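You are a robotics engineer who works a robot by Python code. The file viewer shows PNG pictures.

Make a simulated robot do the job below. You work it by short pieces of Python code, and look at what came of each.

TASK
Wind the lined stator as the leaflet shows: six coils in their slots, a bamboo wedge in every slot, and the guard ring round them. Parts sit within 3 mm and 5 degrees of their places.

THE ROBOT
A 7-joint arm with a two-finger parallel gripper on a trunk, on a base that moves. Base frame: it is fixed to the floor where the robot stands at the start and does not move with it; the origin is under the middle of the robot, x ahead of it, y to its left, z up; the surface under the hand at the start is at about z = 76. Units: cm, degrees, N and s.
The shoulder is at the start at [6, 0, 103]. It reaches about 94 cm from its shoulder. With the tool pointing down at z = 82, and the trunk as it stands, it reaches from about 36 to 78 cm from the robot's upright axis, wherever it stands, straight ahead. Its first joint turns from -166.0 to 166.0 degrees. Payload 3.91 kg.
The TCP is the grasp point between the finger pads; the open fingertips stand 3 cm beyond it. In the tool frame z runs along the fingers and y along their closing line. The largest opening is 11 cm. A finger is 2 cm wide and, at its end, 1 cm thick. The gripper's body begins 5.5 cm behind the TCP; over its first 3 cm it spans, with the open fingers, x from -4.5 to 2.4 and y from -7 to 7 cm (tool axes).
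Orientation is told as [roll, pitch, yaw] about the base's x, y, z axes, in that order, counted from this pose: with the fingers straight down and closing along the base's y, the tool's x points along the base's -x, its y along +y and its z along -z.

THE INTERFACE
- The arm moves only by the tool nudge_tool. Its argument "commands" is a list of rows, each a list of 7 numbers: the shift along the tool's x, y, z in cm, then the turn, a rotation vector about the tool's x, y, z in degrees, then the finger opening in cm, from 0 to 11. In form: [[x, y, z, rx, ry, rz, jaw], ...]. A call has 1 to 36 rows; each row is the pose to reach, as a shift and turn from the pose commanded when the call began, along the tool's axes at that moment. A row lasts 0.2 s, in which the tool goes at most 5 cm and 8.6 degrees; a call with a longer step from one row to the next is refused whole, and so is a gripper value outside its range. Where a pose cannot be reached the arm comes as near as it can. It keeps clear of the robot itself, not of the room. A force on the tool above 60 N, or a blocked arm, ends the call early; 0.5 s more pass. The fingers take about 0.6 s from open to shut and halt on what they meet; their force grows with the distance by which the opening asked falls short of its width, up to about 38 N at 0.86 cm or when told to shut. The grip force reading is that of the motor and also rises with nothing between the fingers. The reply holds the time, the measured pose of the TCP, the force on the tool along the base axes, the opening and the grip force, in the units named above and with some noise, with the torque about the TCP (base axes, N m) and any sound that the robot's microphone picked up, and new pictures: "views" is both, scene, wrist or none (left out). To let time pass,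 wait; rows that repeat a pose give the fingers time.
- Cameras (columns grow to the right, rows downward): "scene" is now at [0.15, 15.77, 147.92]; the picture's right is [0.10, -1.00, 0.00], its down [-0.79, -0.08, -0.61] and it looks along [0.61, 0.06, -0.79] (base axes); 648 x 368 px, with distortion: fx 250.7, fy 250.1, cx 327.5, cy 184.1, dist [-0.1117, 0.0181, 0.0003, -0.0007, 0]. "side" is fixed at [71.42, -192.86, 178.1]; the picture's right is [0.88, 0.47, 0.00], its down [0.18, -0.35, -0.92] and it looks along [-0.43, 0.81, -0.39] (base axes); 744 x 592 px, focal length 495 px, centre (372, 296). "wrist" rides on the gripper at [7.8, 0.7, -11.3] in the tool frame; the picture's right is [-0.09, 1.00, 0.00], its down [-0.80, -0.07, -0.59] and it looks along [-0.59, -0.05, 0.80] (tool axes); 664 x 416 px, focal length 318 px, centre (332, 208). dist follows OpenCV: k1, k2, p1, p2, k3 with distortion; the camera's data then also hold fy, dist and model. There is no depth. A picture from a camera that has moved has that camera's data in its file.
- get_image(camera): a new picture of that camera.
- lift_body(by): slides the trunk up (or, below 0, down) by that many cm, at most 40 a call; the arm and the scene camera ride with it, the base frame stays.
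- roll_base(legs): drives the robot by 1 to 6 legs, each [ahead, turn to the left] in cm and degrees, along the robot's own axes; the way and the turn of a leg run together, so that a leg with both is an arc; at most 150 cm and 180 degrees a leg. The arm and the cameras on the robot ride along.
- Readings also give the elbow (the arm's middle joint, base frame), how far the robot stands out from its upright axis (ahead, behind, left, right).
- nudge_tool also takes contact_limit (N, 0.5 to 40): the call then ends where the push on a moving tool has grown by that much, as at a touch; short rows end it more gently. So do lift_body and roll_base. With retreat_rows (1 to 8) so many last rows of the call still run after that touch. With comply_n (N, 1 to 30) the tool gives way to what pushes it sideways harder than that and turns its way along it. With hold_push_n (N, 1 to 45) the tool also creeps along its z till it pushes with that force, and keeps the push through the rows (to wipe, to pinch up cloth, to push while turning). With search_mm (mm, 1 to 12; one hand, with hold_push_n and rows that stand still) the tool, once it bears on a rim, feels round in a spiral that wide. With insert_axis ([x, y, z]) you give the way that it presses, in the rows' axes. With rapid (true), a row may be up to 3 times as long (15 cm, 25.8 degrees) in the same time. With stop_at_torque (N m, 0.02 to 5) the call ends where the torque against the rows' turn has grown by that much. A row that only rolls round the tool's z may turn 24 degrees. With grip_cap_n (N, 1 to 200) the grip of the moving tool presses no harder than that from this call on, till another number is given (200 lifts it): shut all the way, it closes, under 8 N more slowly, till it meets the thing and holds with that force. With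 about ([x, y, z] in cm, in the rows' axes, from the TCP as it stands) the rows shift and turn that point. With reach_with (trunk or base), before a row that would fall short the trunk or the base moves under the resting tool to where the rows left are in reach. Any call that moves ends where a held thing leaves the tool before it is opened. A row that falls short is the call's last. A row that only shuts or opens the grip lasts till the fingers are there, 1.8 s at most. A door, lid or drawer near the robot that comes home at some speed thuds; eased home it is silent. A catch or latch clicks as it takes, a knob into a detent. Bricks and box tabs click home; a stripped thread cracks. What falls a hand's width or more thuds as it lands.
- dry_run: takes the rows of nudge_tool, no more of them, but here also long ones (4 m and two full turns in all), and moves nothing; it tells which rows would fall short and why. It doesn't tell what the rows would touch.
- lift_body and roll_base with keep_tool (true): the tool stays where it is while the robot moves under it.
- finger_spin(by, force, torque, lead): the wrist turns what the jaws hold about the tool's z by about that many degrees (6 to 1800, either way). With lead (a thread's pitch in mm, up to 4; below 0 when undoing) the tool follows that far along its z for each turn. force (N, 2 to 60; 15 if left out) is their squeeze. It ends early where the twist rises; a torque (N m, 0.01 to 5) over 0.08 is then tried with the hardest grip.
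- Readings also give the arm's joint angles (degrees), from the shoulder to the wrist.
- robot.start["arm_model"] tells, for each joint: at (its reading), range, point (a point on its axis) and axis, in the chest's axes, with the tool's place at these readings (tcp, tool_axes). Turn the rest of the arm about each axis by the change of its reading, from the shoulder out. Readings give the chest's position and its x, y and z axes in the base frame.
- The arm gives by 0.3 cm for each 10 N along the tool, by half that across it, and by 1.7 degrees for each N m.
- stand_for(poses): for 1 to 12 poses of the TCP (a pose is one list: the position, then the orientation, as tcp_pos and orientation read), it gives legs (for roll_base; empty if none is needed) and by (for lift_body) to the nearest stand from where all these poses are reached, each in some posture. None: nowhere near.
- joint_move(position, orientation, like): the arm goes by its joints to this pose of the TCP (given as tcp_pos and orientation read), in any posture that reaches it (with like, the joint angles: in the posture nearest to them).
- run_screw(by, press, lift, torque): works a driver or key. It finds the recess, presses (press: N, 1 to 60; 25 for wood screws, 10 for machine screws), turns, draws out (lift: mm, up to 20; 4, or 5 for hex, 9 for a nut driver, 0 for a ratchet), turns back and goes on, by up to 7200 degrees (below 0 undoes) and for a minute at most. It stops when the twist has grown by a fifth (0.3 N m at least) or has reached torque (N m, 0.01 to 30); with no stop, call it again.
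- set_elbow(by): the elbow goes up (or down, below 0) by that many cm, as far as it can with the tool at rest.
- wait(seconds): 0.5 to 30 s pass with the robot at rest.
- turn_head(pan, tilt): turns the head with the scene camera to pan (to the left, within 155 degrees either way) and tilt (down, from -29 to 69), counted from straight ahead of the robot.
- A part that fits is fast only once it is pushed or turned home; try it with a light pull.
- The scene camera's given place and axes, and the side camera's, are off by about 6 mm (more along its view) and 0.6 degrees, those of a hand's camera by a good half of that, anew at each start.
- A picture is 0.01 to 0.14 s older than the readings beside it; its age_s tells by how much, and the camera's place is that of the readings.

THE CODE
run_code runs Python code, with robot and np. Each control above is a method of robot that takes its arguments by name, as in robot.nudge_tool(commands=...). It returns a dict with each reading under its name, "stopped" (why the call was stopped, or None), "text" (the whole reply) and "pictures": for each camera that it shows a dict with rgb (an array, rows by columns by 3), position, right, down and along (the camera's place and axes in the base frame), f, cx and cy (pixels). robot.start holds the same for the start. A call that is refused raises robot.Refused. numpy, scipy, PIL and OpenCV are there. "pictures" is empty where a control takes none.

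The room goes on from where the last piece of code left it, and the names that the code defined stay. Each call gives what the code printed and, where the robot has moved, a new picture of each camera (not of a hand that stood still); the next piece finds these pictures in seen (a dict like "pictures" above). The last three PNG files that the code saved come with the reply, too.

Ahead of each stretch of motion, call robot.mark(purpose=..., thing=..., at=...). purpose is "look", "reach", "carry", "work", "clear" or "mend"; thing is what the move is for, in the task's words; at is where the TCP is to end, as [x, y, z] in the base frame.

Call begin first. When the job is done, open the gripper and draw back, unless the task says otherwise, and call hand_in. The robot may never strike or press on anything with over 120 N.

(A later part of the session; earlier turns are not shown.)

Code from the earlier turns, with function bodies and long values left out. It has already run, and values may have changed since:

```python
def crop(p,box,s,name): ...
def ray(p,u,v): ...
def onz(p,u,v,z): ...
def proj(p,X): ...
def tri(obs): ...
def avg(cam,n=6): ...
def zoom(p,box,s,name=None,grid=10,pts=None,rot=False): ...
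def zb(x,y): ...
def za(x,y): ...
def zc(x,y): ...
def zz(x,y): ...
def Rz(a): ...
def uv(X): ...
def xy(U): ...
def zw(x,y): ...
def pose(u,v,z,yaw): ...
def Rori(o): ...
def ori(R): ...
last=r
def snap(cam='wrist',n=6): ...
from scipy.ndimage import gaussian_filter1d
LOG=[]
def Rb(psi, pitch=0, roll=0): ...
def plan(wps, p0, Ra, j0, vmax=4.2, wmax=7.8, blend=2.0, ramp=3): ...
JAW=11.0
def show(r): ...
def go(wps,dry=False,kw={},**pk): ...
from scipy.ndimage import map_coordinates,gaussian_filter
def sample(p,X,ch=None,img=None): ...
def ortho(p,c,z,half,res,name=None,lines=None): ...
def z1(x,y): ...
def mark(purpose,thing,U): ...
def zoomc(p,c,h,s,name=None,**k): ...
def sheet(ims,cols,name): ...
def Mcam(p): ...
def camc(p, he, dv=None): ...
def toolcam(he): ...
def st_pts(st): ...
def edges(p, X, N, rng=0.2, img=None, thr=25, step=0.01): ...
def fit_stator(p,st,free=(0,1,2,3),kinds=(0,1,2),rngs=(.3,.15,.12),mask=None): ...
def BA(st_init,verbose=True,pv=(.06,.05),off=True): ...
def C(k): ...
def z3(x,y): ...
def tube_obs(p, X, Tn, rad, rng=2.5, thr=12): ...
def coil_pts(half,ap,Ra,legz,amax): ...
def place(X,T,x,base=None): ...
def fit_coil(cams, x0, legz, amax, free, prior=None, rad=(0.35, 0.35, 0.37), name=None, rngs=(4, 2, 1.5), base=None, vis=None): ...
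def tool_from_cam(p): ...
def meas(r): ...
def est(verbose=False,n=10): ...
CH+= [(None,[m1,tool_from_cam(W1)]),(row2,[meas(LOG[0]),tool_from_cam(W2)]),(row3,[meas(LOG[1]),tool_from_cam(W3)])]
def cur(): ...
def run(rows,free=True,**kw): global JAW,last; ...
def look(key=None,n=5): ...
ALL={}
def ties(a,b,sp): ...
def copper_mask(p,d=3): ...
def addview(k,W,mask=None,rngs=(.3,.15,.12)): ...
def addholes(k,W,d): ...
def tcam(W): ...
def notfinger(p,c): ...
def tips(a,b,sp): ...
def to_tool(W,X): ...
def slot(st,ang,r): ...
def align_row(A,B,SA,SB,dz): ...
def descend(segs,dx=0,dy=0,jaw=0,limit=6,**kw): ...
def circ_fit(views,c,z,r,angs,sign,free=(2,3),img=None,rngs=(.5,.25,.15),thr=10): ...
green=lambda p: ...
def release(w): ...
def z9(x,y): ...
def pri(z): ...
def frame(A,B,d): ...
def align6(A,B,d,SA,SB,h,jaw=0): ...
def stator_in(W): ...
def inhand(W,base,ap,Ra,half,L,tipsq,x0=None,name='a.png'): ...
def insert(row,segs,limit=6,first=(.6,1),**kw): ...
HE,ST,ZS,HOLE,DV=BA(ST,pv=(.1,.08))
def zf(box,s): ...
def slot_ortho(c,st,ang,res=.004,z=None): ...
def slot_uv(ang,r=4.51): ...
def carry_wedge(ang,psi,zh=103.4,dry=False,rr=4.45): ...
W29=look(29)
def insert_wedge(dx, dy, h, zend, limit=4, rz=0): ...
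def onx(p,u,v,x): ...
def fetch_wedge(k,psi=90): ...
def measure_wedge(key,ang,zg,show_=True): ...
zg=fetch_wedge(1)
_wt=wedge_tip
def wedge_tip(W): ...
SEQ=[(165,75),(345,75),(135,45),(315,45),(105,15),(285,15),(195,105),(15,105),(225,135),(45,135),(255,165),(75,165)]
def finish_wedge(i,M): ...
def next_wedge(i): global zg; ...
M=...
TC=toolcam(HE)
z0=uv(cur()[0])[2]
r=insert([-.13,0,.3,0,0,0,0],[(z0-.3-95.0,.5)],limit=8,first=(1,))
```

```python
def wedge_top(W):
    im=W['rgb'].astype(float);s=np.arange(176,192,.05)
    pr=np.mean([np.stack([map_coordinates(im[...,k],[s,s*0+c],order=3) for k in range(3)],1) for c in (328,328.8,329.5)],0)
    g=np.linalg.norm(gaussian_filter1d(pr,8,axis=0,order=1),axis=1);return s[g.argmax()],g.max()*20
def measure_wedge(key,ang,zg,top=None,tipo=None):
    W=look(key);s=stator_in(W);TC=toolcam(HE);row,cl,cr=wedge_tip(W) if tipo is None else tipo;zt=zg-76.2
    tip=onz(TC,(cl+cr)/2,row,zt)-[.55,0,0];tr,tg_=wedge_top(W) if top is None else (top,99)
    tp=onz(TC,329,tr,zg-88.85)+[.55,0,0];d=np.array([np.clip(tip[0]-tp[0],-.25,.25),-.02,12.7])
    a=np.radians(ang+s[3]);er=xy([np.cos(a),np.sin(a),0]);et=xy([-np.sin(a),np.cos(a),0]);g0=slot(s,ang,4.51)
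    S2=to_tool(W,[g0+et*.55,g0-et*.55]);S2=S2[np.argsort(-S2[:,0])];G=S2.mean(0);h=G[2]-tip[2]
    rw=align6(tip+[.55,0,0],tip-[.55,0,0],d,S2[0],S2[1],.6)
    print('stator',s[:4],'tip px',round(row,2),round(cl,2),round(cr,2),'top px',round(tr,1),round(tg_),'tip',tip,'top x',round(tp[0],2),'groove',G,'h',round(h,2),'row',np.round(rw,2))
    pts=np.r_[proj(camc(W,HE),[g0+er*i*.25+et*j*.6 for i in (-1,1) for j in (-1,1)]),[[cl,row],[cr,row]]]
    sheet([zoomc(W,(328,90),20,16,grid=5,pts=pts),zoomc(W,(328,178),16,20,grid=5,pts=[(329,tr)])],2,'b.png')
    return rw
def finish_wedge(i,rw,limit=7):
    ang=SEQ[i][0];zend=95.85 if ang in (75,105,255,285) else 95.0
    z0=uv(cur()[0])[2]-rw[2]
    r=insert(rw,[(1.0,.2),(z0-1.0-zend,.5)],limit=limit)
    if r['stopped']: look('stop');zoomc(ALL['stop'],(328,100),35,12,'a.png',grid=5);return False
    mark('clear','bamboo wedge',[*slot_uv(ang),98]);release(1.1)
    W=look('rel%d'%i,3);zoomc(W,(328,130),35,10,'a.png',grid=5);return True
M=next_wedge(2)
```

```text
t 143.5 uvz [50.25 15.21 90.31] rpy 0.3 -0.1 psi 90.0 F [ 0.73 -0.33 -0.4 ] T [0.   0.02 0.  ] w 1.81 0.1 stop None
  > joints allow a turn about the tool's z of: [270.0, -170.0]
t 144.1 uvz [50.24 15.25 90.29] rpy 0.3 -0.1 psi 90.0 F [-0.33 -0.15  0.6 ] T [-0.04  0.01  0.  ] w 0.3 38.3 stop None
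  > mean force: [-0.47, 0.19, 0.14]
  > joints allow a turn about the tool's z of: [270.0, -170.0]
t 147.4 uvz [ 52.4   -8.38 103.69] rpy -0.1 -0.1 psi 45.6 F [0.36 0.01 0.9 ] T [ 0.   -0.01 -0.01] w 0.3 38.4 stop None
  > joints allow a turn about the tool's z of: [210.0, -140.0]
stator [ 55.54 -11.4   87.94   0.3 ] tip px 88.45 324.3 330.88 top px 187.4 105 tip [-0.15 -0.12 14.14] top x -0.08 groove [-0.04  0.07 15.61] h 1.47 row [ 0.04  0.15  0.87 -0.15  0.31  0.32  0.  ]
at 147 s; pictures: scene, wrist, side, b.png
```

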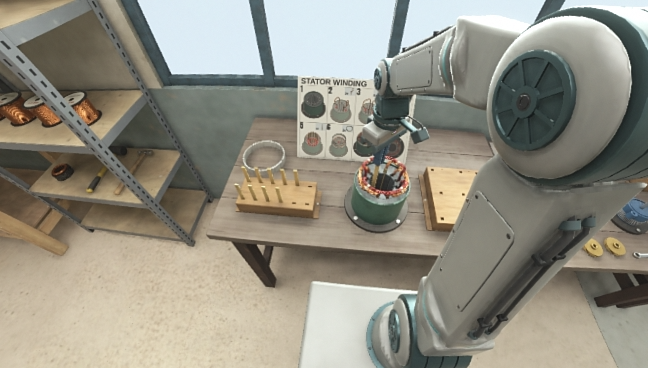

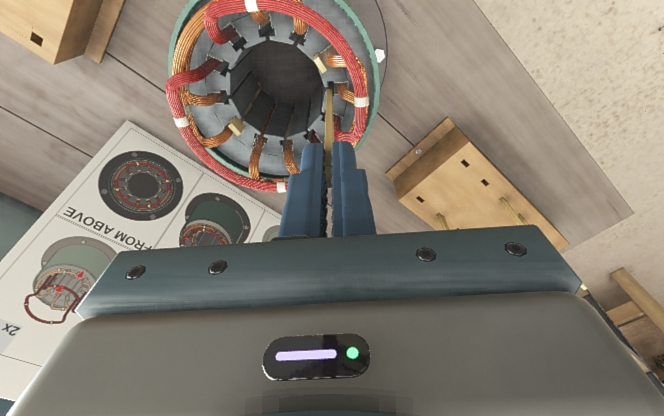

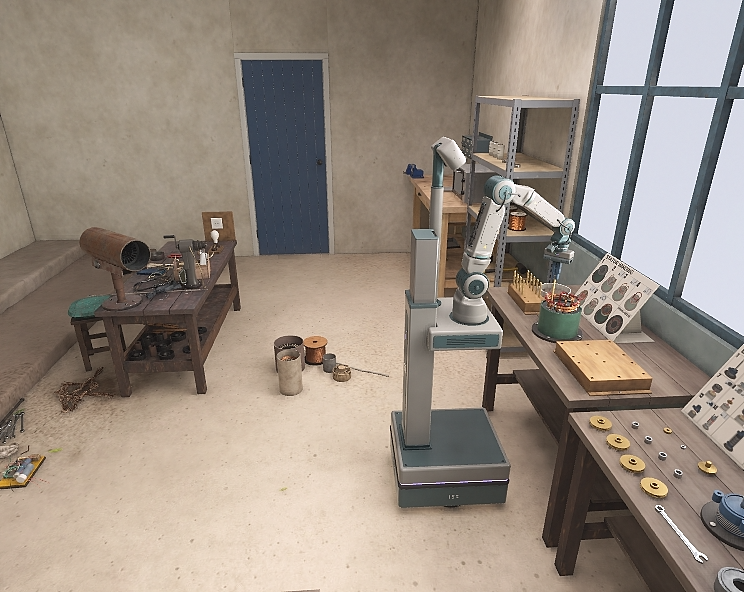

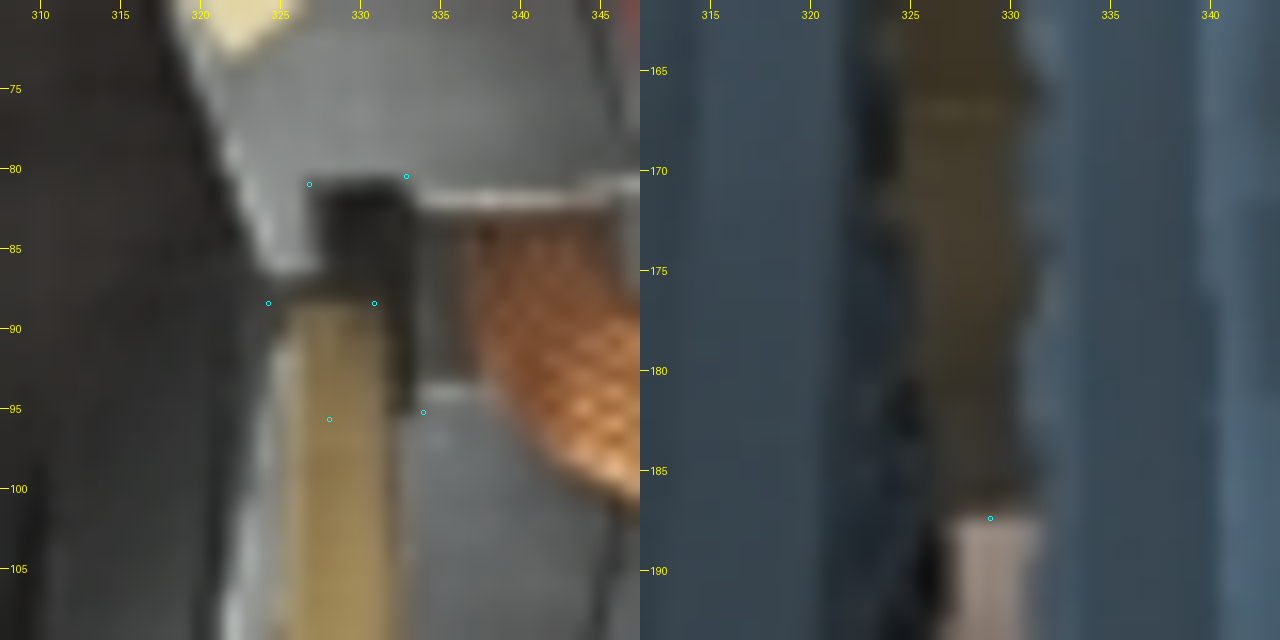

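```python
def wedge_tip(W):
    row,_,_=_wt(W);return row,328.35-2.8,328.35+2.8
def run(rows,free=True,**kw):
    global last,JAW
    kw.setdefault('views','wrist');p0,Ra=cur()
    r=robot.nudge_tool(commands=rows,**kw); last=r; JAW=rows[-1][6]; LOG.append(r); show(r)
    ms=[meas(r)]+([tool_from_cam(r['pictures']['wrist'])] if 'wrist' in r['pictures'] else [])
    row=rows[-1]
    if any(k in kw for k in ('hold_push_n','comply_n','search_mm')): row=None
    elif r['stopped'] is not None:
        if 'lies on the row' in r['stopped']:
            Q=np.r_[np.zeros((1,6)),np.array(rows)[:,:6]];t=np.linspace(0,len(Q)-1,2000);Q=np.stack([np.interp(t,np.arange(len(Q)),Q[:,k]) for k in range(6)],1)
            m=Ra.T@(np.mean([a for a,b in ms],0)-p0);row=list(Q[np.linalg.norm(Q[:,:3]-m,axis=1).argmin()])
        else: row=None
    CH.append((row,ms if (row is None or np.linalg.norm(r['force'])<2.5) else []))
    return r
M=measure_wedge('hov2',135,zg)
if finish_wedge(2,M): M=next_wedge(3)
```

```text
stator [ 55.54 -11.4   87.94   0.32] tip px 88.45 325.55 331.15 top px 187.4 105 tip [-0.16 -0.06 14.14] top x -0.08 groove [-0.04  0.07 15.62] h 1.48 row [ 0.04  0.09  0.88 -0.15  0.34  0.3   0.  ]
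t 151.7 uvz [52.41 -8.29 95.17] rpy -0.1 0.2 psi 45.1 F [ 2.85  0.25 -0.4 ] T [ 0.07 -0.25  0.02] w 0.3 37.9 stop None
  > joints allow a turn about the tool's z of: [270.0, -200.0]
t 152.5 uvz [52.36 -8.32 95.02] rpy 0.2 0.5 psi 45.0 F [-0.48  0.18 -0.4 ] T [0.03 0.01 0.  ] w 1.12 0.1 stop None
  > mean force: [0.7, 1.02, 0.11]
  > joints allow a turn about the tool's z of: [270.0, -200.0]
t 155.1 uvz [57.05 15.42 90.46] rpy 0.3 -0.2 psi 90.5 F [-0.24 -0.2  -0.7 ] T [-0.03 -0.02  0.01] w 1.85 0.0 stop None
  > joints allow a turn about the tool's z of: [270.0, -160.0]
t 155.7 uvz [57.   15.33 90.52] rpy 0.3 -0.2 psi 90.5 F [-0.05 -0.09  0.7 ] T [0.01 0.   0.01] w 0.3 38.1 stop None
  > mean force: [-0.31, 0.15, 0.05]
  > joints allow a turn about the tool's z of: [270.0, -160.0]
t 159.2 uvz [ 58.76 -14.66 103.37] rpy -0.4 0.0 psi 45.1 F [ 0.07  0.31 -0.6 ] T [-0.    0.05  0.01] w 0.3 38.6 stop None
  > joints allow a turn about the tool's z of: [270.0, -140.0]
stator [ 55.38 -11.5   87.85   0.26] tip px 90.6 325.55 331.15 top px 183.4 95 tip [-0.38 -0.08 14.32] top x 0.03 groove [ 0.01  0.04 15.53] h 1.21 row [ 0.11  0.08  0.61 -0.15  1.11 -0.12  0.  ]
at 159 s; pictures: scene, wrist, side, a.png, b.png
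```

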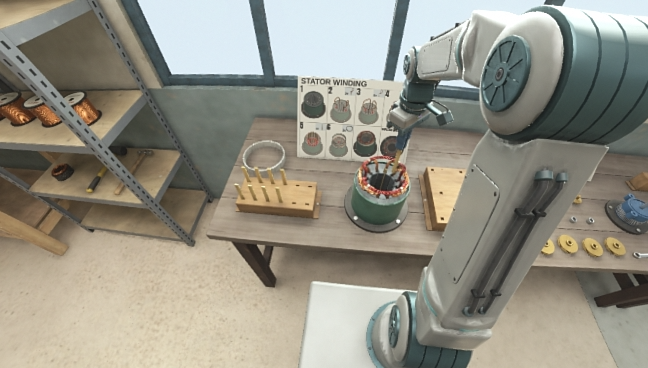

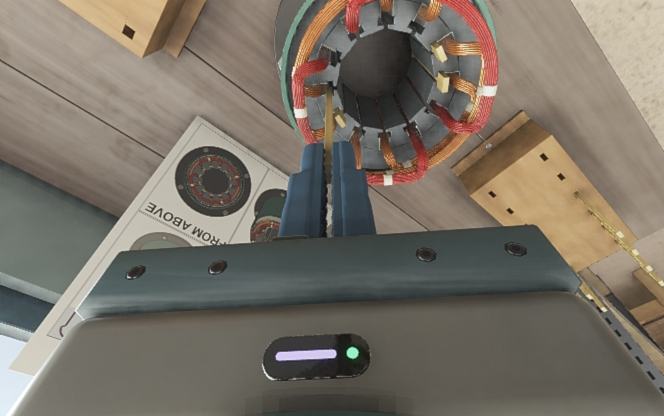

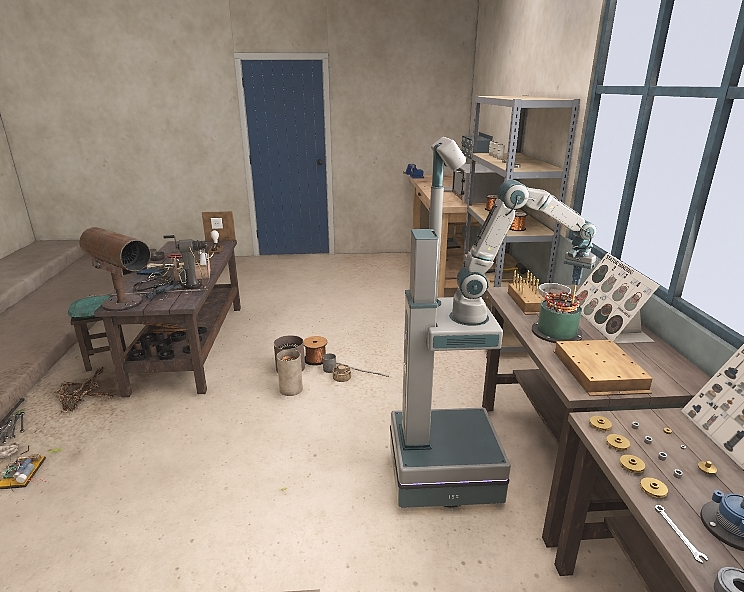

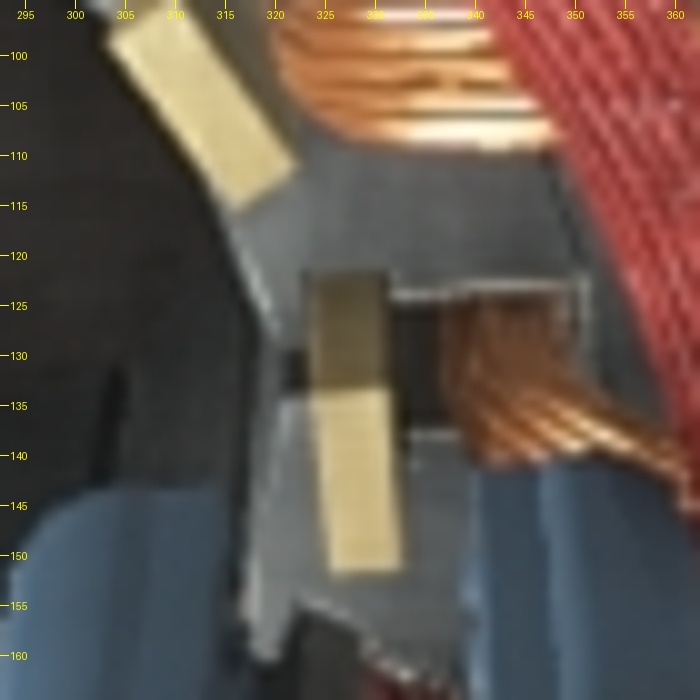

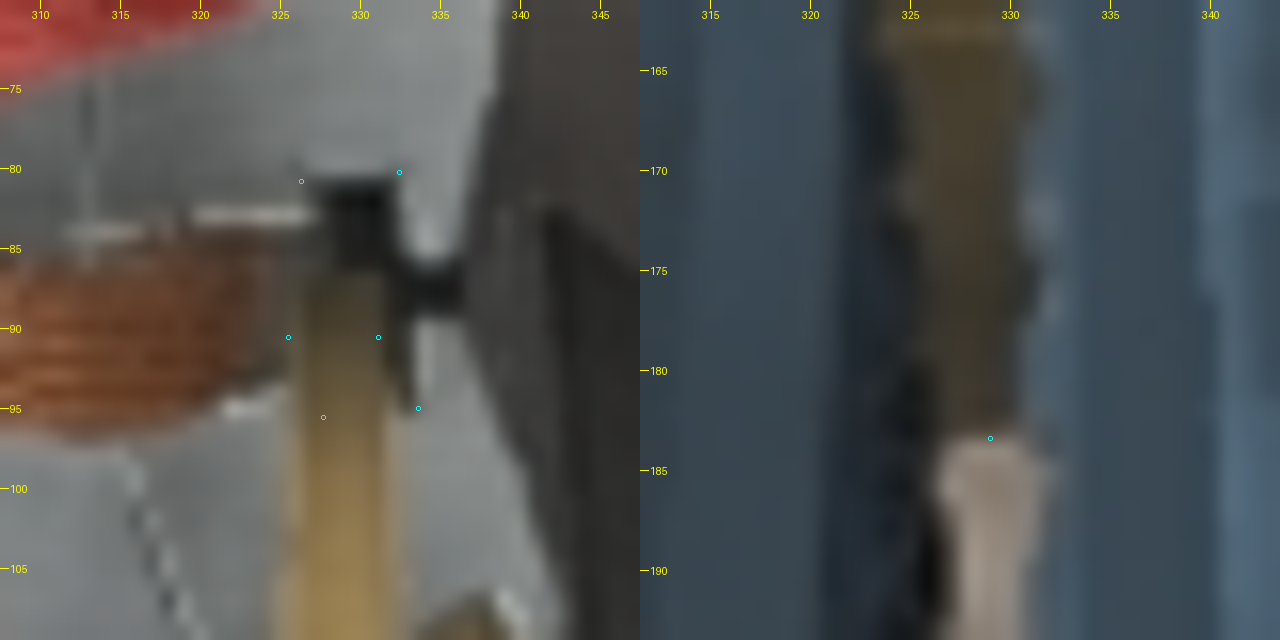

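```python
def wedge_tip(W):
    im=W['rgb'].astype(float)+4;Y=((im[...,0]+im[...,1])/2-im[...,2])/im.mean(2)
    yc=Y[60:125,327:331].mean(1);ref=np.median(yc[45:]);i=len(yc)-1
    while i>0 and yc[i]>ref*.4: i-=1
    r0=60+i+.5;s=np.arange(r0-1.5,r0+2.5,.05);F=(im[...,0]+im[...,1])/2-.3*im[...,2]
    pr=np.mean([map_coordinates(F,[s,s*0+c],order=3) for c in (327.7,328.5,329.3)],0);row=s[gaussian_filter1d(pr,8,order=1).argmax()]
    return row,328.45-2.8,328.45+2.8
print([wedge_tip(W)[0] for W in (W29,ALL[32],ALL['hov2'],ALL['hov3'])])
M=measure_wedge('hov3',315,zg)
```

```text
[np.float64(85.54999999999986), np.float64(87.54999999999986), np.float64(88.44999999999986), np.float64(86.54999999999991)]
stator [ 55.38 -11.5   87.85   0.26] tip px 86.5 325.65 331.25 top px 183.4 95 tip [-0.06 -0.05 14.32] top x 0.03 groove [ 0.01  0.04 15.54] h 1.22 row [-0.04  0.05  0.61 -0.16  0.41 -0.11  0.  ]
at 159 s; pictures: b.png
```

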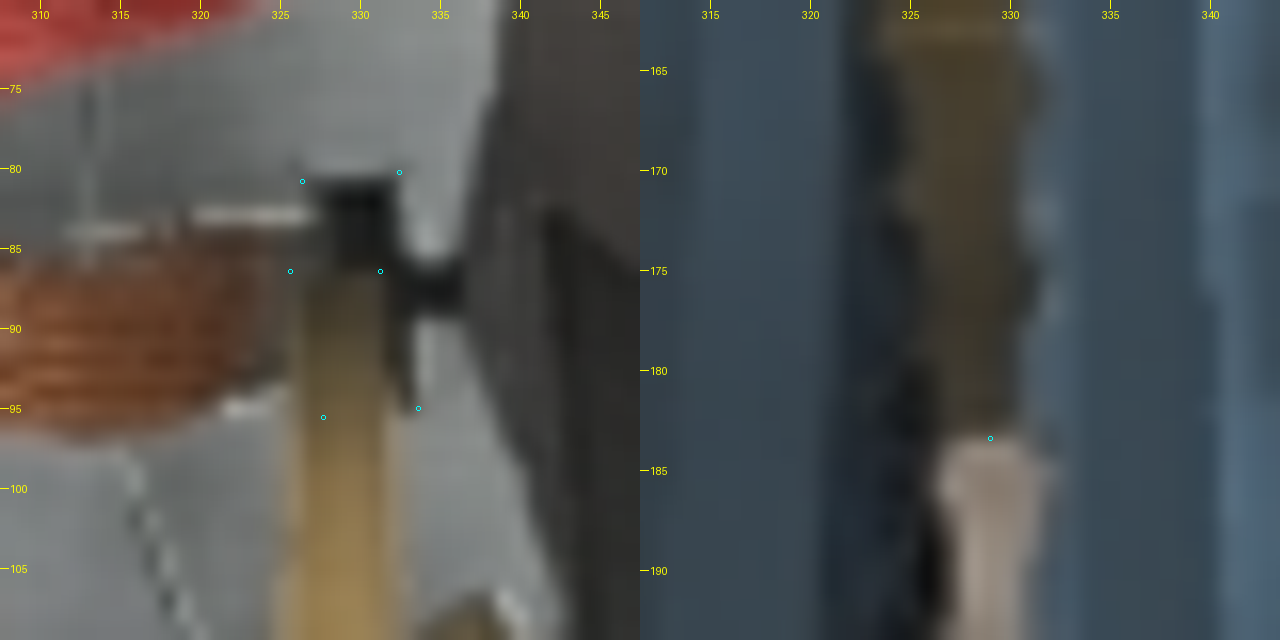

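```python
def bias(M): M=list(M);M[0]-=.03;return M
if finish_wedge(3,bias(M)): M=next_wedge(4)
```

```text
t 163.9 uvz [ 58.82 -14.56  95.02] rpy -0.3 0.1 psi 45.2 F [3.35 0.3  0.9 ] T [-0.01 -0.16 -0.01] w 0.3 37.8 stop None
  > joints allow a turn about the tool's z of: [270.0, -180.0]
t 164.4 uvz [ 58.66 -14.51  95.02] rpy 0.1 0.6 psi 45.2 F [-0.27  0.52  0.9 ] T [-0.01 -0.02 -0.03] w 1.09 0.0 stop None
  > mean force: [0.66, 0.61, 0.27]
  > joints allow a turn about the tool's z of: [270.0, -180.0]
t 167.8 uvz [49.91 19.68 90.59] rpy 0.1 0.2 psi 90.3 F [-0.6   0.36  0.1 ] T [-0.02  0.01 -0.02] w 1.81 0.1 stop None
  > joints allow a turn about the tool's z of: [270.0, -180.0]
t 168.4 uvz [49.93 19.68 90.57] rpy 0.1 0.2 psi 90.3 F [ 0.15 -0.91  0.5 ] T [-0.03 -0.03  0.  ] w 0.32 38.1 stop None
  > mean force: [-0.04, 0.06, 0.18]
  > joints allow a turn about the tool's z of: [270.0, -180.0]
t 172.2 uvz [ 54.56  -7.34 103.38] rpy -0.1 -0.1 psi 15.3 F [-0.14 -0.62 -0.5 ] T [-0.02  0.    0.02] w 0.32 38.1 stop None
  > joints allow a turn about the tool's z of: [180.0, -170.0]
stator [ 55.62 -11.45  87.96   0.28] tip px 86.45 325.65 331.25 top px 181.6 82 tip [-0.07 -0.05 14.36] top x 0.11 groove [ 0.15  0.2  15.53] h 1.16 row [ 0.02  0.22  0.56 -0.09  0.81  0.06  0.  ]
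at 172 s; pictures: scene, wrist, side, a.png, b.png
```

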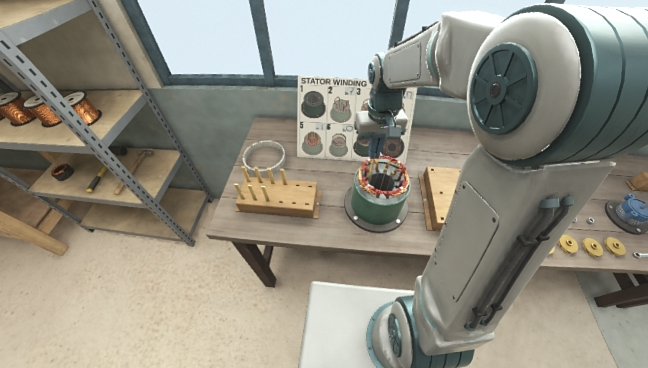

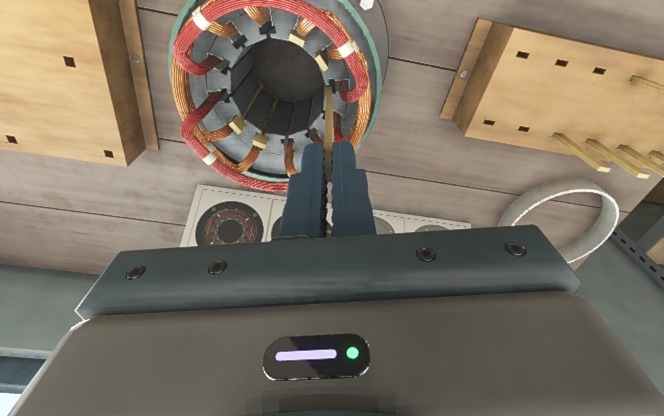

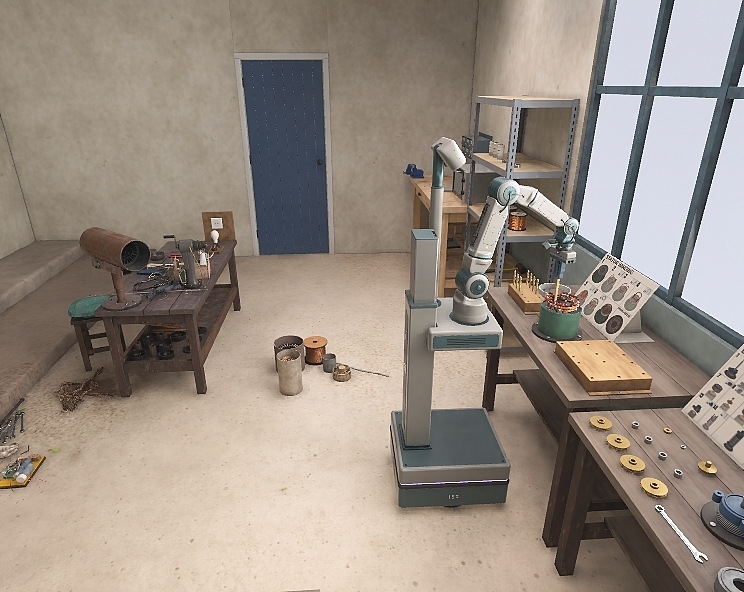

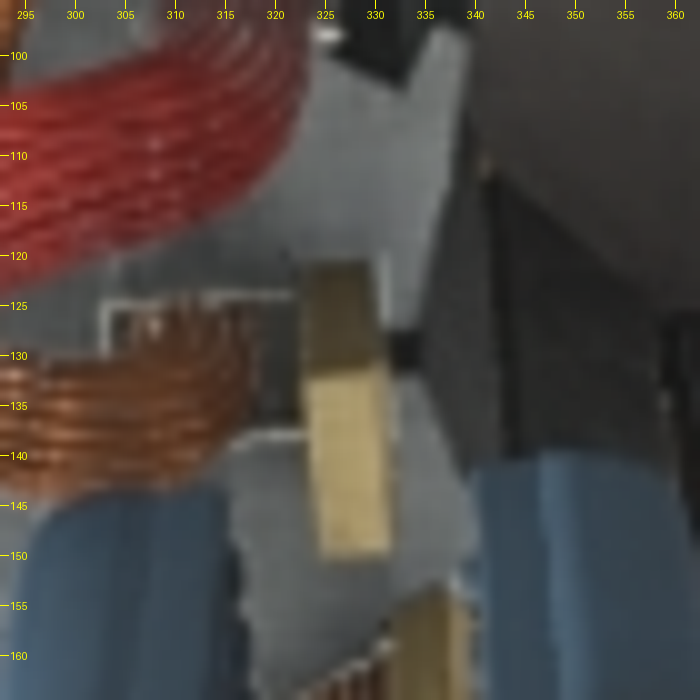

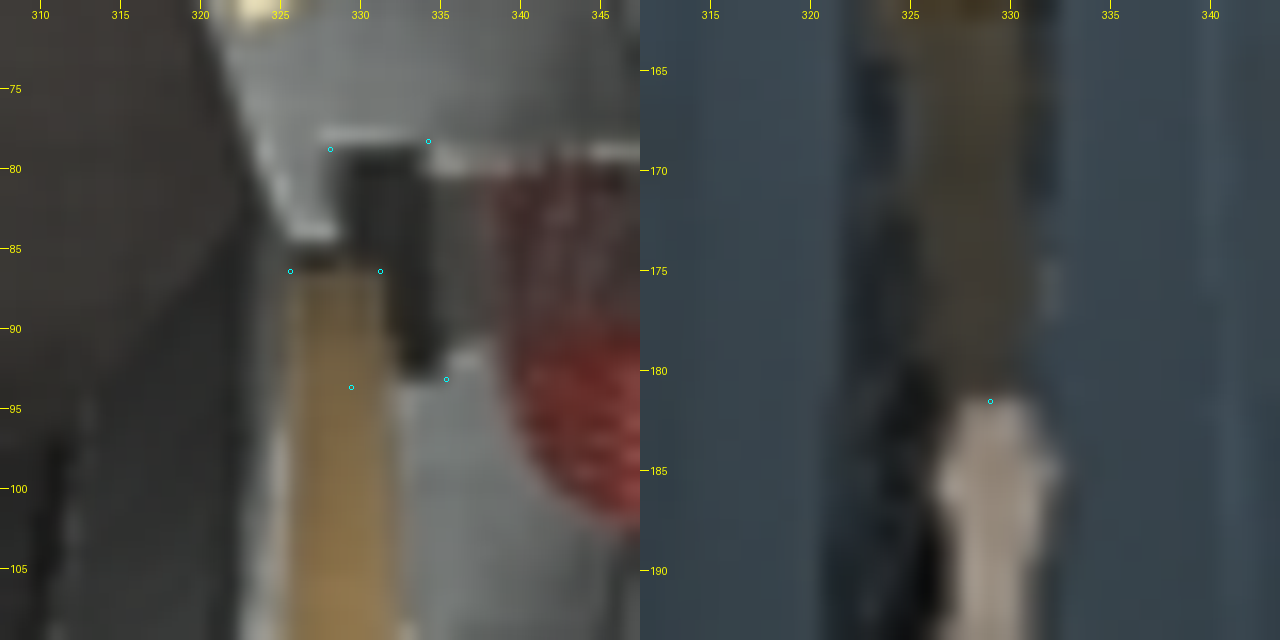

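```python
if finish_wedge(4,bias(M)): M=next_wedge(5)
```

```text
t 176.4 uvz [54.58 -7.   95.94] rpy 0.0 0.5 psi 15.3 F [ 3.5  -2.14  1.2 ] T [-0.13 -0.19  0.08] w 0.32 38.2 stop None
  > joints allow a turn about the tool's z of: [230.0, -230.0]
t 176.9 uvz [54.57 -6.97 95.86] rpy 0.0 0.9 psi 15.3 F [ 0.91  0.15 -0.3 ] T [-0.02 -0.02  0.01] w 1.1 0.1 stop None
  > mean force: [0.83, -0.19, 0.65]
  > joints allow a turn about the tool's z of: [230.0, -230.0]
t 180.6 uvz [57.06 19.5  90.65] rpy -0.2 -0.3 psi 90.3 F [-0.89  0.08  0.3 ] T [-0.04  0.06  0.04] w 1.82 0.0 stop None
  > joints allow a turn about the tool's z of: [260.0, -160.0]
t 181.2 uvz [57.15 19.49 90.69] rpy -0.1 -0.3 psi 90.3 F [0.04 0.45 0.5 ] T [0.06 0.04 0.  ] w 0.28 38.2 stop None
  > mean force: [-0.24, -0.14, -0.01]
  > joints allow a turn about the tool's z of: [260.0, -160.0]
t 184.9 uvz [ 56.68 -15.78 103.34] rpy 0.0 -0.2 psi 15.2 F [ 0.36  0.6  -0.6 ] T [ 0.01  0.03 -0.02] w 0.28 38.5 stop None
  > joints allow a turn about the tool's z of: [190.0, -160.0]
stator [ 55.51 -11.55  88.01   0.23] tip px 85.85 325.65 331.25 top px 182.7 63 tip [-0.05 -0.05 14.45] top x -0.01 groove [-0.07 -0.11 15.32] h 0.87 row [-0.08 -0.08  0.27 -0.09  0.23 -0.12  0.  ]
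at 185 s; pictures: scene, wrist, side, a.png, b.png
```

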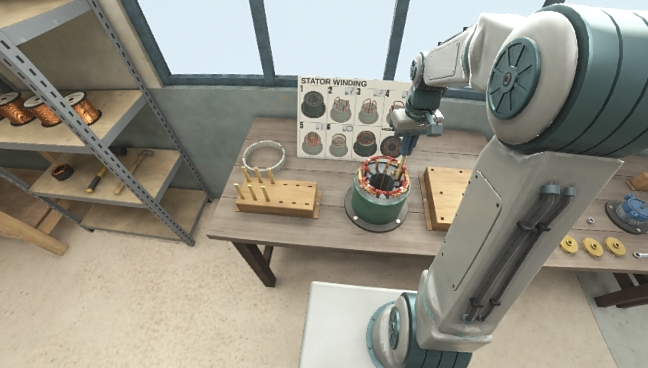

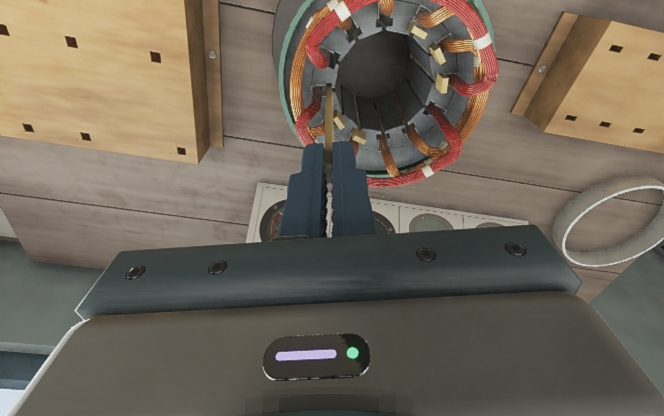

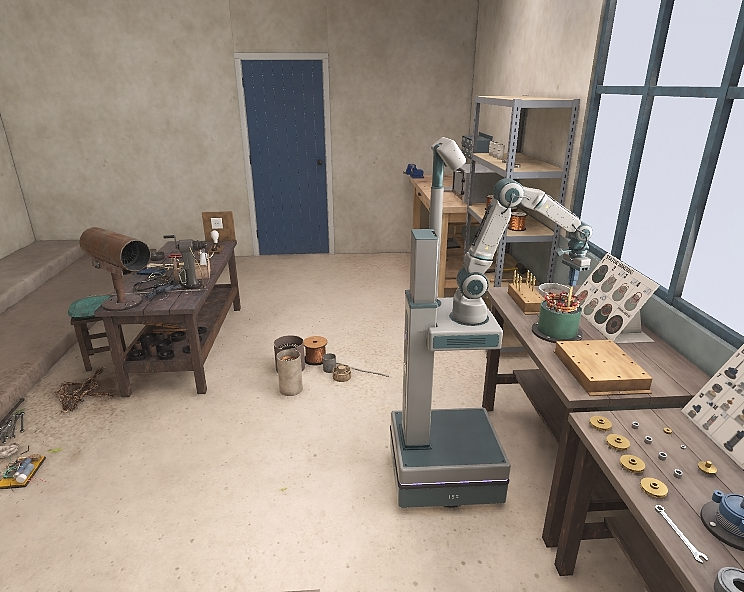

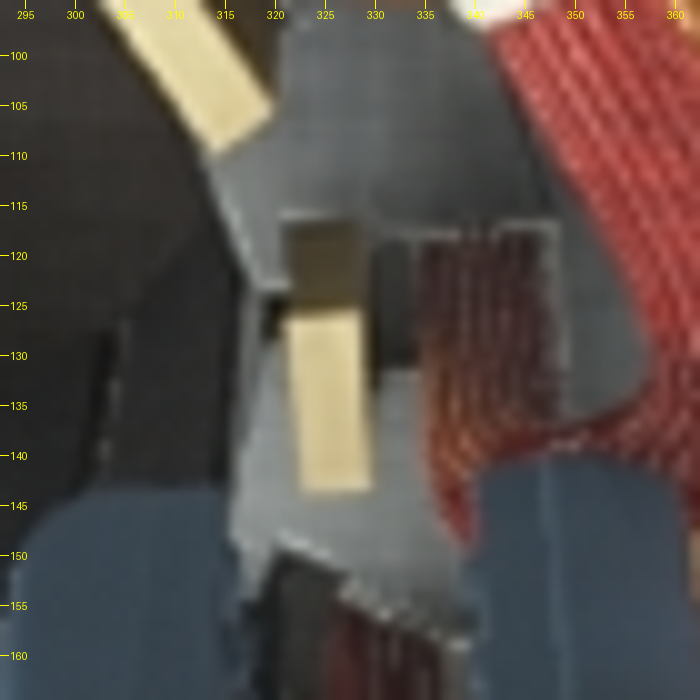

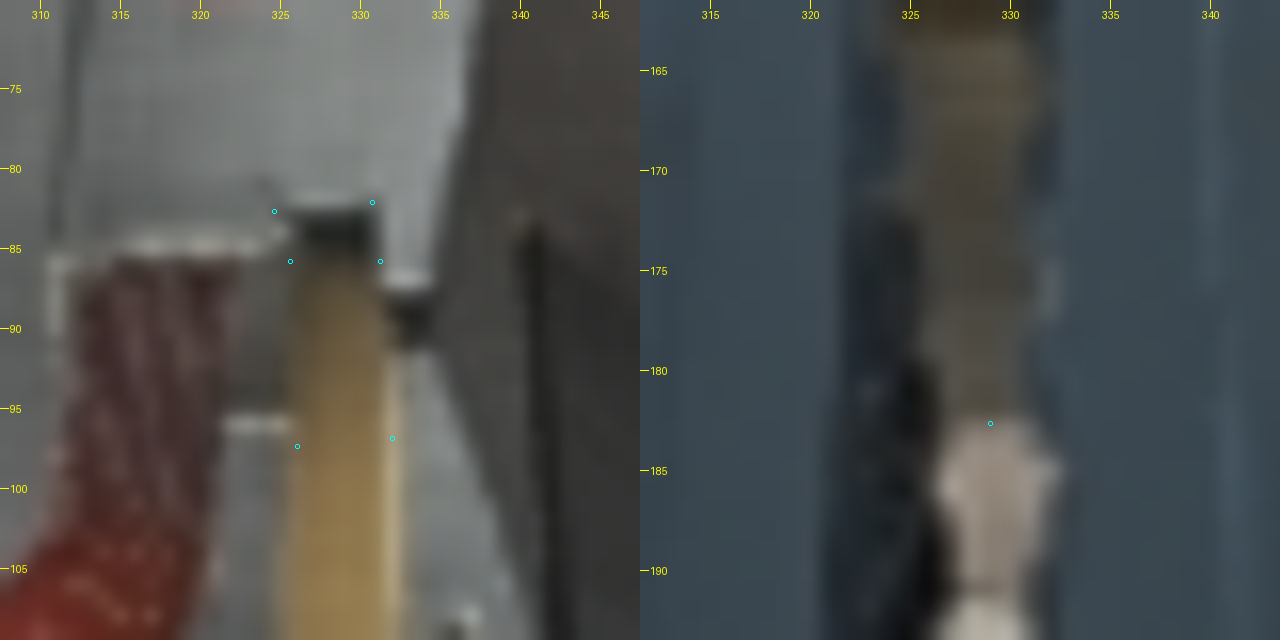

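```python
def seen_tool(W):
    s=stator_in(W);p,R=tool_from_cam(W);g=to_tool(W,xy(s[:3]))[0]
    pc,Rc=W['cmd'];return uv(xy(ST[:3])-Rc@g)-uv(pc)
for k in [29,31,32,'rel1','hov2','rel2','hov3','rel3','hov4','rel4','hov5']:
    W=ALL[k];print(k,'seen-cmd',seen_tool(W),'read-cmd',uv(np.array(W['r']['tcp_pos'])-W['cmd'][0]),'cmd',uv(W['cmd'][0]),W['age_s'],W['r']['joint angles'],W['r']['chest position'][2])
```

```text
29 seen-cmd [-0.01 -0.02 -0.02] read-cmd [0.15 0.12 0.03] cmd [ 51.26 -10.33 103.42] 0.042 [3.9, 4.7, 13.6, 120.0, -1.5, 55.5, -65.3] 103.13
31 seen-cmd [ 0.05 -0.03 -0.04] read-cmd [ 0.08 -0.03 -0.02] cmd [ 51.15 -10.33  95.  ] 0.045 [3.0, 12.7, 13.2, 126.5, -4.3, 41.2, -62.7] 103.13
32 seen-cmd [ 0.03 -0.06 -0.03] read-cmd [ 0.02 -0.02  0.06] cmd [ 59.84 -12.64 103.43] 0.052 [5.5, 16.0, 12.1, 105.1, -4.0, 59.1, -67.8] 103.13
rel1 seen-cmd [ 0.01 -0.14 -0.11] read-cmd [ 0.2  -0.17 -0.06] cmd [ 59.85 -12.6   95.02] 0.025 [4.8, 22.7, 11.3, 111.1, -6.1, 46.4, -66.1] 103.13
hov2 seen-cmd [-0.01 -0.02  0.07] read-cmd [ 0.01 -0.02  0.22] cmd [ 52.39  -8.36 103.47] 0.033 [-3.8, 6.4, 8.3, 117.6, -1.1, 56.0, -33.4] 103.13
rel2 seen-cmd [-0.05 -0.02 -0.02] read-cmd [ 0.06 -0.    0.01] cmd [52.3  -8.32 95.01] 0.029 [-4.6, 14.3, 8.0, 123.8, -3.0, 42.5, -31.1] 103.13
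hov3 seen-cmd [ 0.09 -0.05  0.01] read-cmd [ 0.06 -0.03 -0.04] cmd [ 58.69 -14.63 103.41] 0.044 [3.3, 14.1, 6.3, 107.4, -2.0, 58.3, -41.7] 103.13
rel3 seen-cmd [-0.05  0.01  0.02] read-cmd [-0.02  0.04  0.03] cmd [ 58.68 -14.55  94.99] 0.048 [2.7, 21.1, 6.0, 113.2, -3.3, 46.3, -40.5] 103.13
hov4 seen-cmd [ 0.14 -0.08  0.04] read-cmd [ 0.12 -0.11 -0.02] cmd [ 54.43  -7.22 103.4 ] 0.026 [-9.8, 9.5, 3.0, 113.6, -0.7, 56.8, -2.7] 103.02
rel4 seen-cmd [-0.06  0.04 -0.08] read-cmd [ 0.15  0.   -0.  ] cmd [54.42 -6.98 95.86] 0.028 [-10.3, 16.3, 3.1, 118.8, -1.2, 45.8, -1.7] 103.02
hov5 seen-cmd [-0.05  0.02 -0.16] read-cmd [-0.01  0.01 -0.05] cmd [ 56.69 -15.8  103.39] 0.023 [0.9, 11.2, 1.7, 111.6, -0.4, 57.0, -14.6] 103.02
at 185 s; pictures: none, as the robot has not moved
```

```python
def bias(M): M=list(M);M[0]-=.03;M[1]-=.01;return M
if finish_wedge(5,bias(M)): M=next_wedge(6)
```

```text
t 189.3 uvz [ 56.98 -15.91  95.73] rpy 0.1 0.1 psi 15.1 F [ 0.15  1.78 -0.2 ] T [ 0.12 -0.06  0.01] w 0.28 37.8 stop None
  > joints allow a turn about the tool's z of: [240.0, -210.0]
t 189.9 uvz [ 56.8  -15.88  95.91] rpy 0.1 0.1 psi 15.1 F [-0.23 -0.56  0.  ] T [ 0.01  0.   -0.03] w 1.11 0.0 stop None
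  > mean force: [-0.36, 0.43, 0.02]
  > joints allow a turn about the tool's z of: [240.0, -210.0]
t 193.7 uvz [50.13 23.62 90.4 ] rpy -0.2 0.1 psi 90.1 F [ 0.02  0.22 -0.5 ] T [-0.02 -0.03  0.03] w 1.71 0.0 stop None
  > joints allow a turn about the tool's z of: [260.0, -170.0]
t 194.2 uvz [50.09 23.66 90.45] rpy -0.2 0.1 psi 90.1 F [-0.98 -0.46  1.1 ] T [-0.03  0.03  0.01] w 0.32 37.7 stop None
  > mean force: [-0.55, -0.33, 0.69]
  > joints allow a turn about the tool's z of: [260.0, -170.0]
t 197.8 uvz [ 51.35 -12.51 103.31] rpy 0.0 -0.2 psi 104.9 F [-0.17  0.69  0.6 ] T [ 0.02 -0.01  0.05] w 0.32 38.3 stop None
  > joints allow a turn about the tool's z of: [270.0, -70.0]
stator [ 55.63 -11.59  87.94   0.26] tip px 87.0 325.65 331.25 top px 183.5 115 tip [-0.09 -0.05 14.28] top x 0.06 groove [ 0.1   0.1  15.45] h 1.17 row [ 0.02  0.13  0.57 -0.09  0.67 -0.3   0.  ]
at 198 s; pictures: scene, wrist, side, a.png, b.png
```

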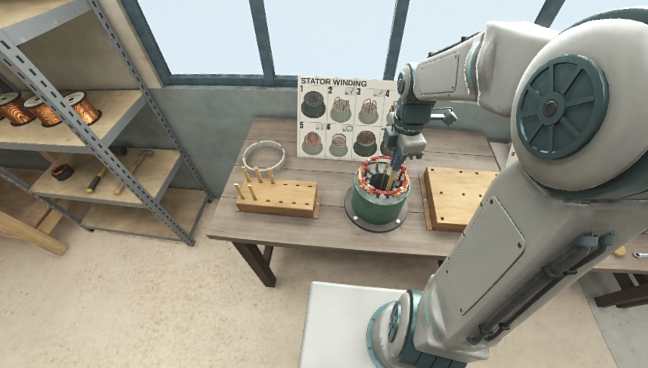

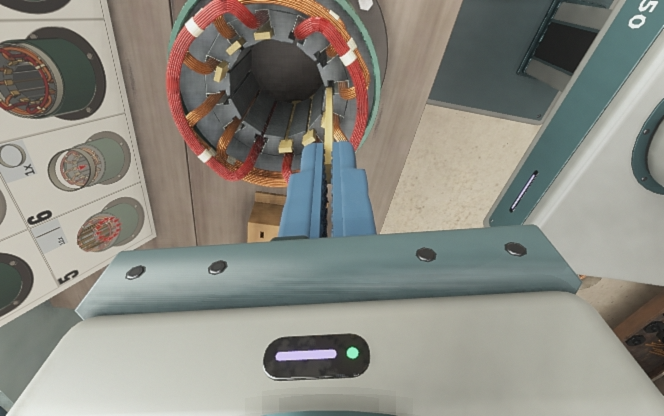

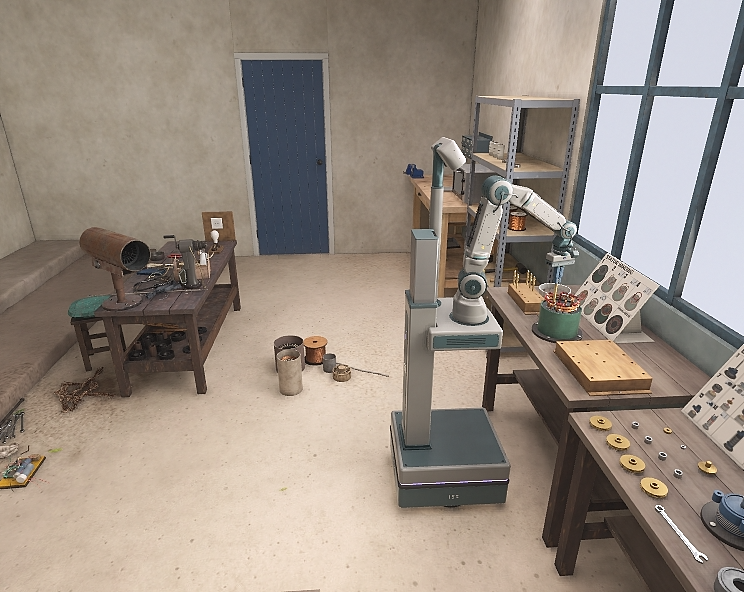

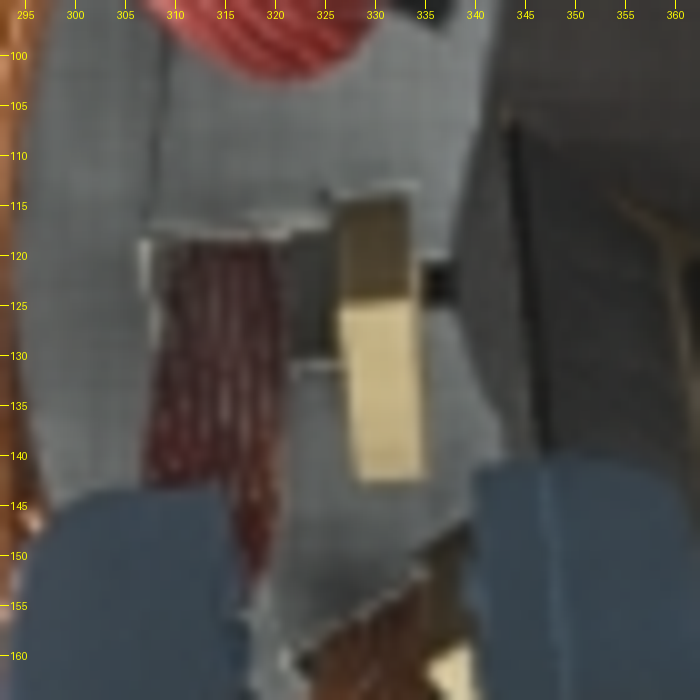

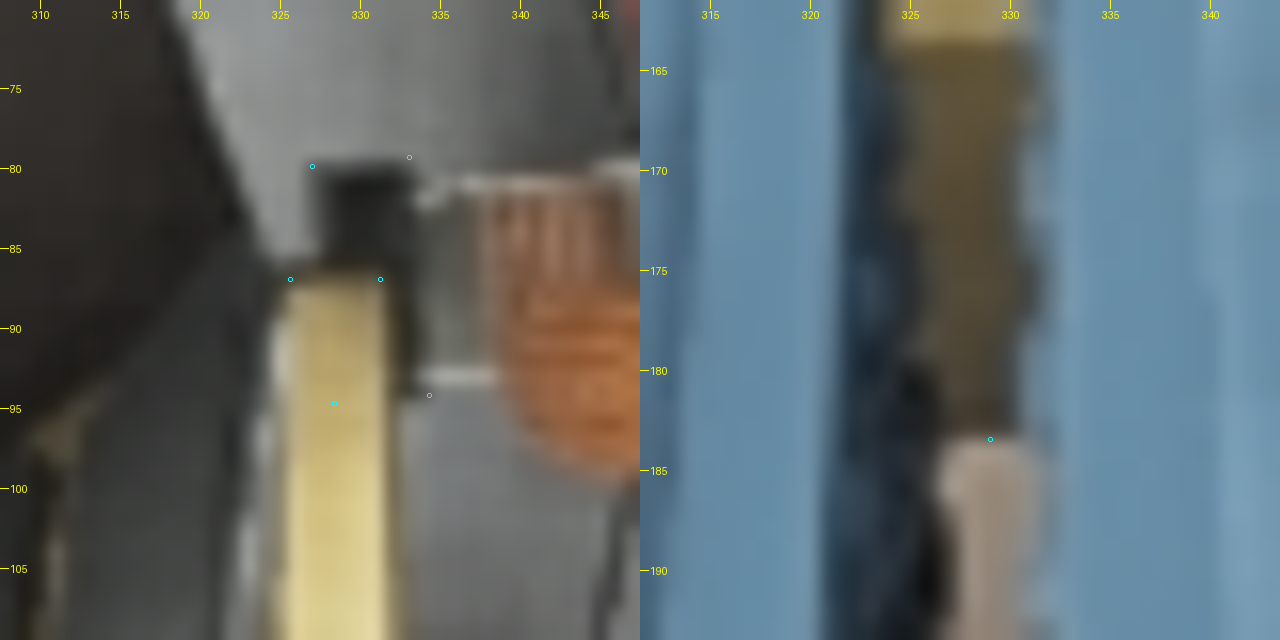

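```python
def bias(M,key=None):
    M=list(M);M[0]-=.03
    if key:
        W=ALL[key];dv=W['cmd'][1].T@xy(seen_tool(W));M[0]+=.5*float(dv[0]);M[1]+=.5*float(dv[1]);print('dev',dv)
    return M
if finish_wedge(6,bias(M,'hov6')): M=next_wedge(7)
```

```text
dev [-0.06 -0.04  0.02]
t 202.4 uvz [ 51.18 -12.62  95.06] rpy -0.2 0.7 psi 105.4 F [1.98 2.66 1.8 ] T [ 0.16 -0.11  0.  ] w 0.32 37.8 stop None
  > joints allow a turn about the tool's z of: [340.0, -130.0]
t 203.0 uvz [ 51.31 -12.71  94.96] rpy 0.2 0.4 psi 105.5 F [ 1.11 -0.09  0.2 ] T [-0.04 -0.05 -0.01] w 1.11 0.0 stop None
  > mean force: [0.71, 1.78, 0.27]
  > joints allow a turn about the tool's z of: [340.0, -130.0]
t 206.6 uvz [56.89 23.81 90.67] rpy 0.3 0.2 psi 90.4 F [ 0.1   0.17 -0.1 ] T [ 0.   -0.01  0.01] w 1.79 0.2 stop None
  > joints allow a turn about the tool's z of: [260.0, -160.0]
t 207.1 uvz [56.89 23.82 90.65] rpy 0.2 0.2 psi 90.4 F [-0.27  0.52 -0.9 ] T [-0.01 -0.02  0.  ] w 0.31 38.2 stop None
  > mean force: [-0.15, -0.29, -0.05]
  > joints allow a turn about the tool's z of: [260.0, -160.0]
t 210.7 uvz [ 59.83 -10.3  103.41] rpy -0.2 -0.1 psi 105.2 F [ 0.29 -0.29 -0.3 ] T [-0.02 -0.01  0.01] w 0.31 37.8 stop None
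  > joints allow a turn about the tool's z of: [280.0, -130.0]
stator [ 55.6  -11.56  88.05   0.22] tip px 85.55 325.65 331.25 top px 180.6 54 tip [-0.02 -0.04 14.42] top x 0.14 groove [ 0.13 -0.07 15.37] h 0.95 row [-0.02 -0.06  0.35 -0.13  0.68  0.05  0.  ]
at 211 s; pictures: scene, wrist, side, a.png, b.png
```

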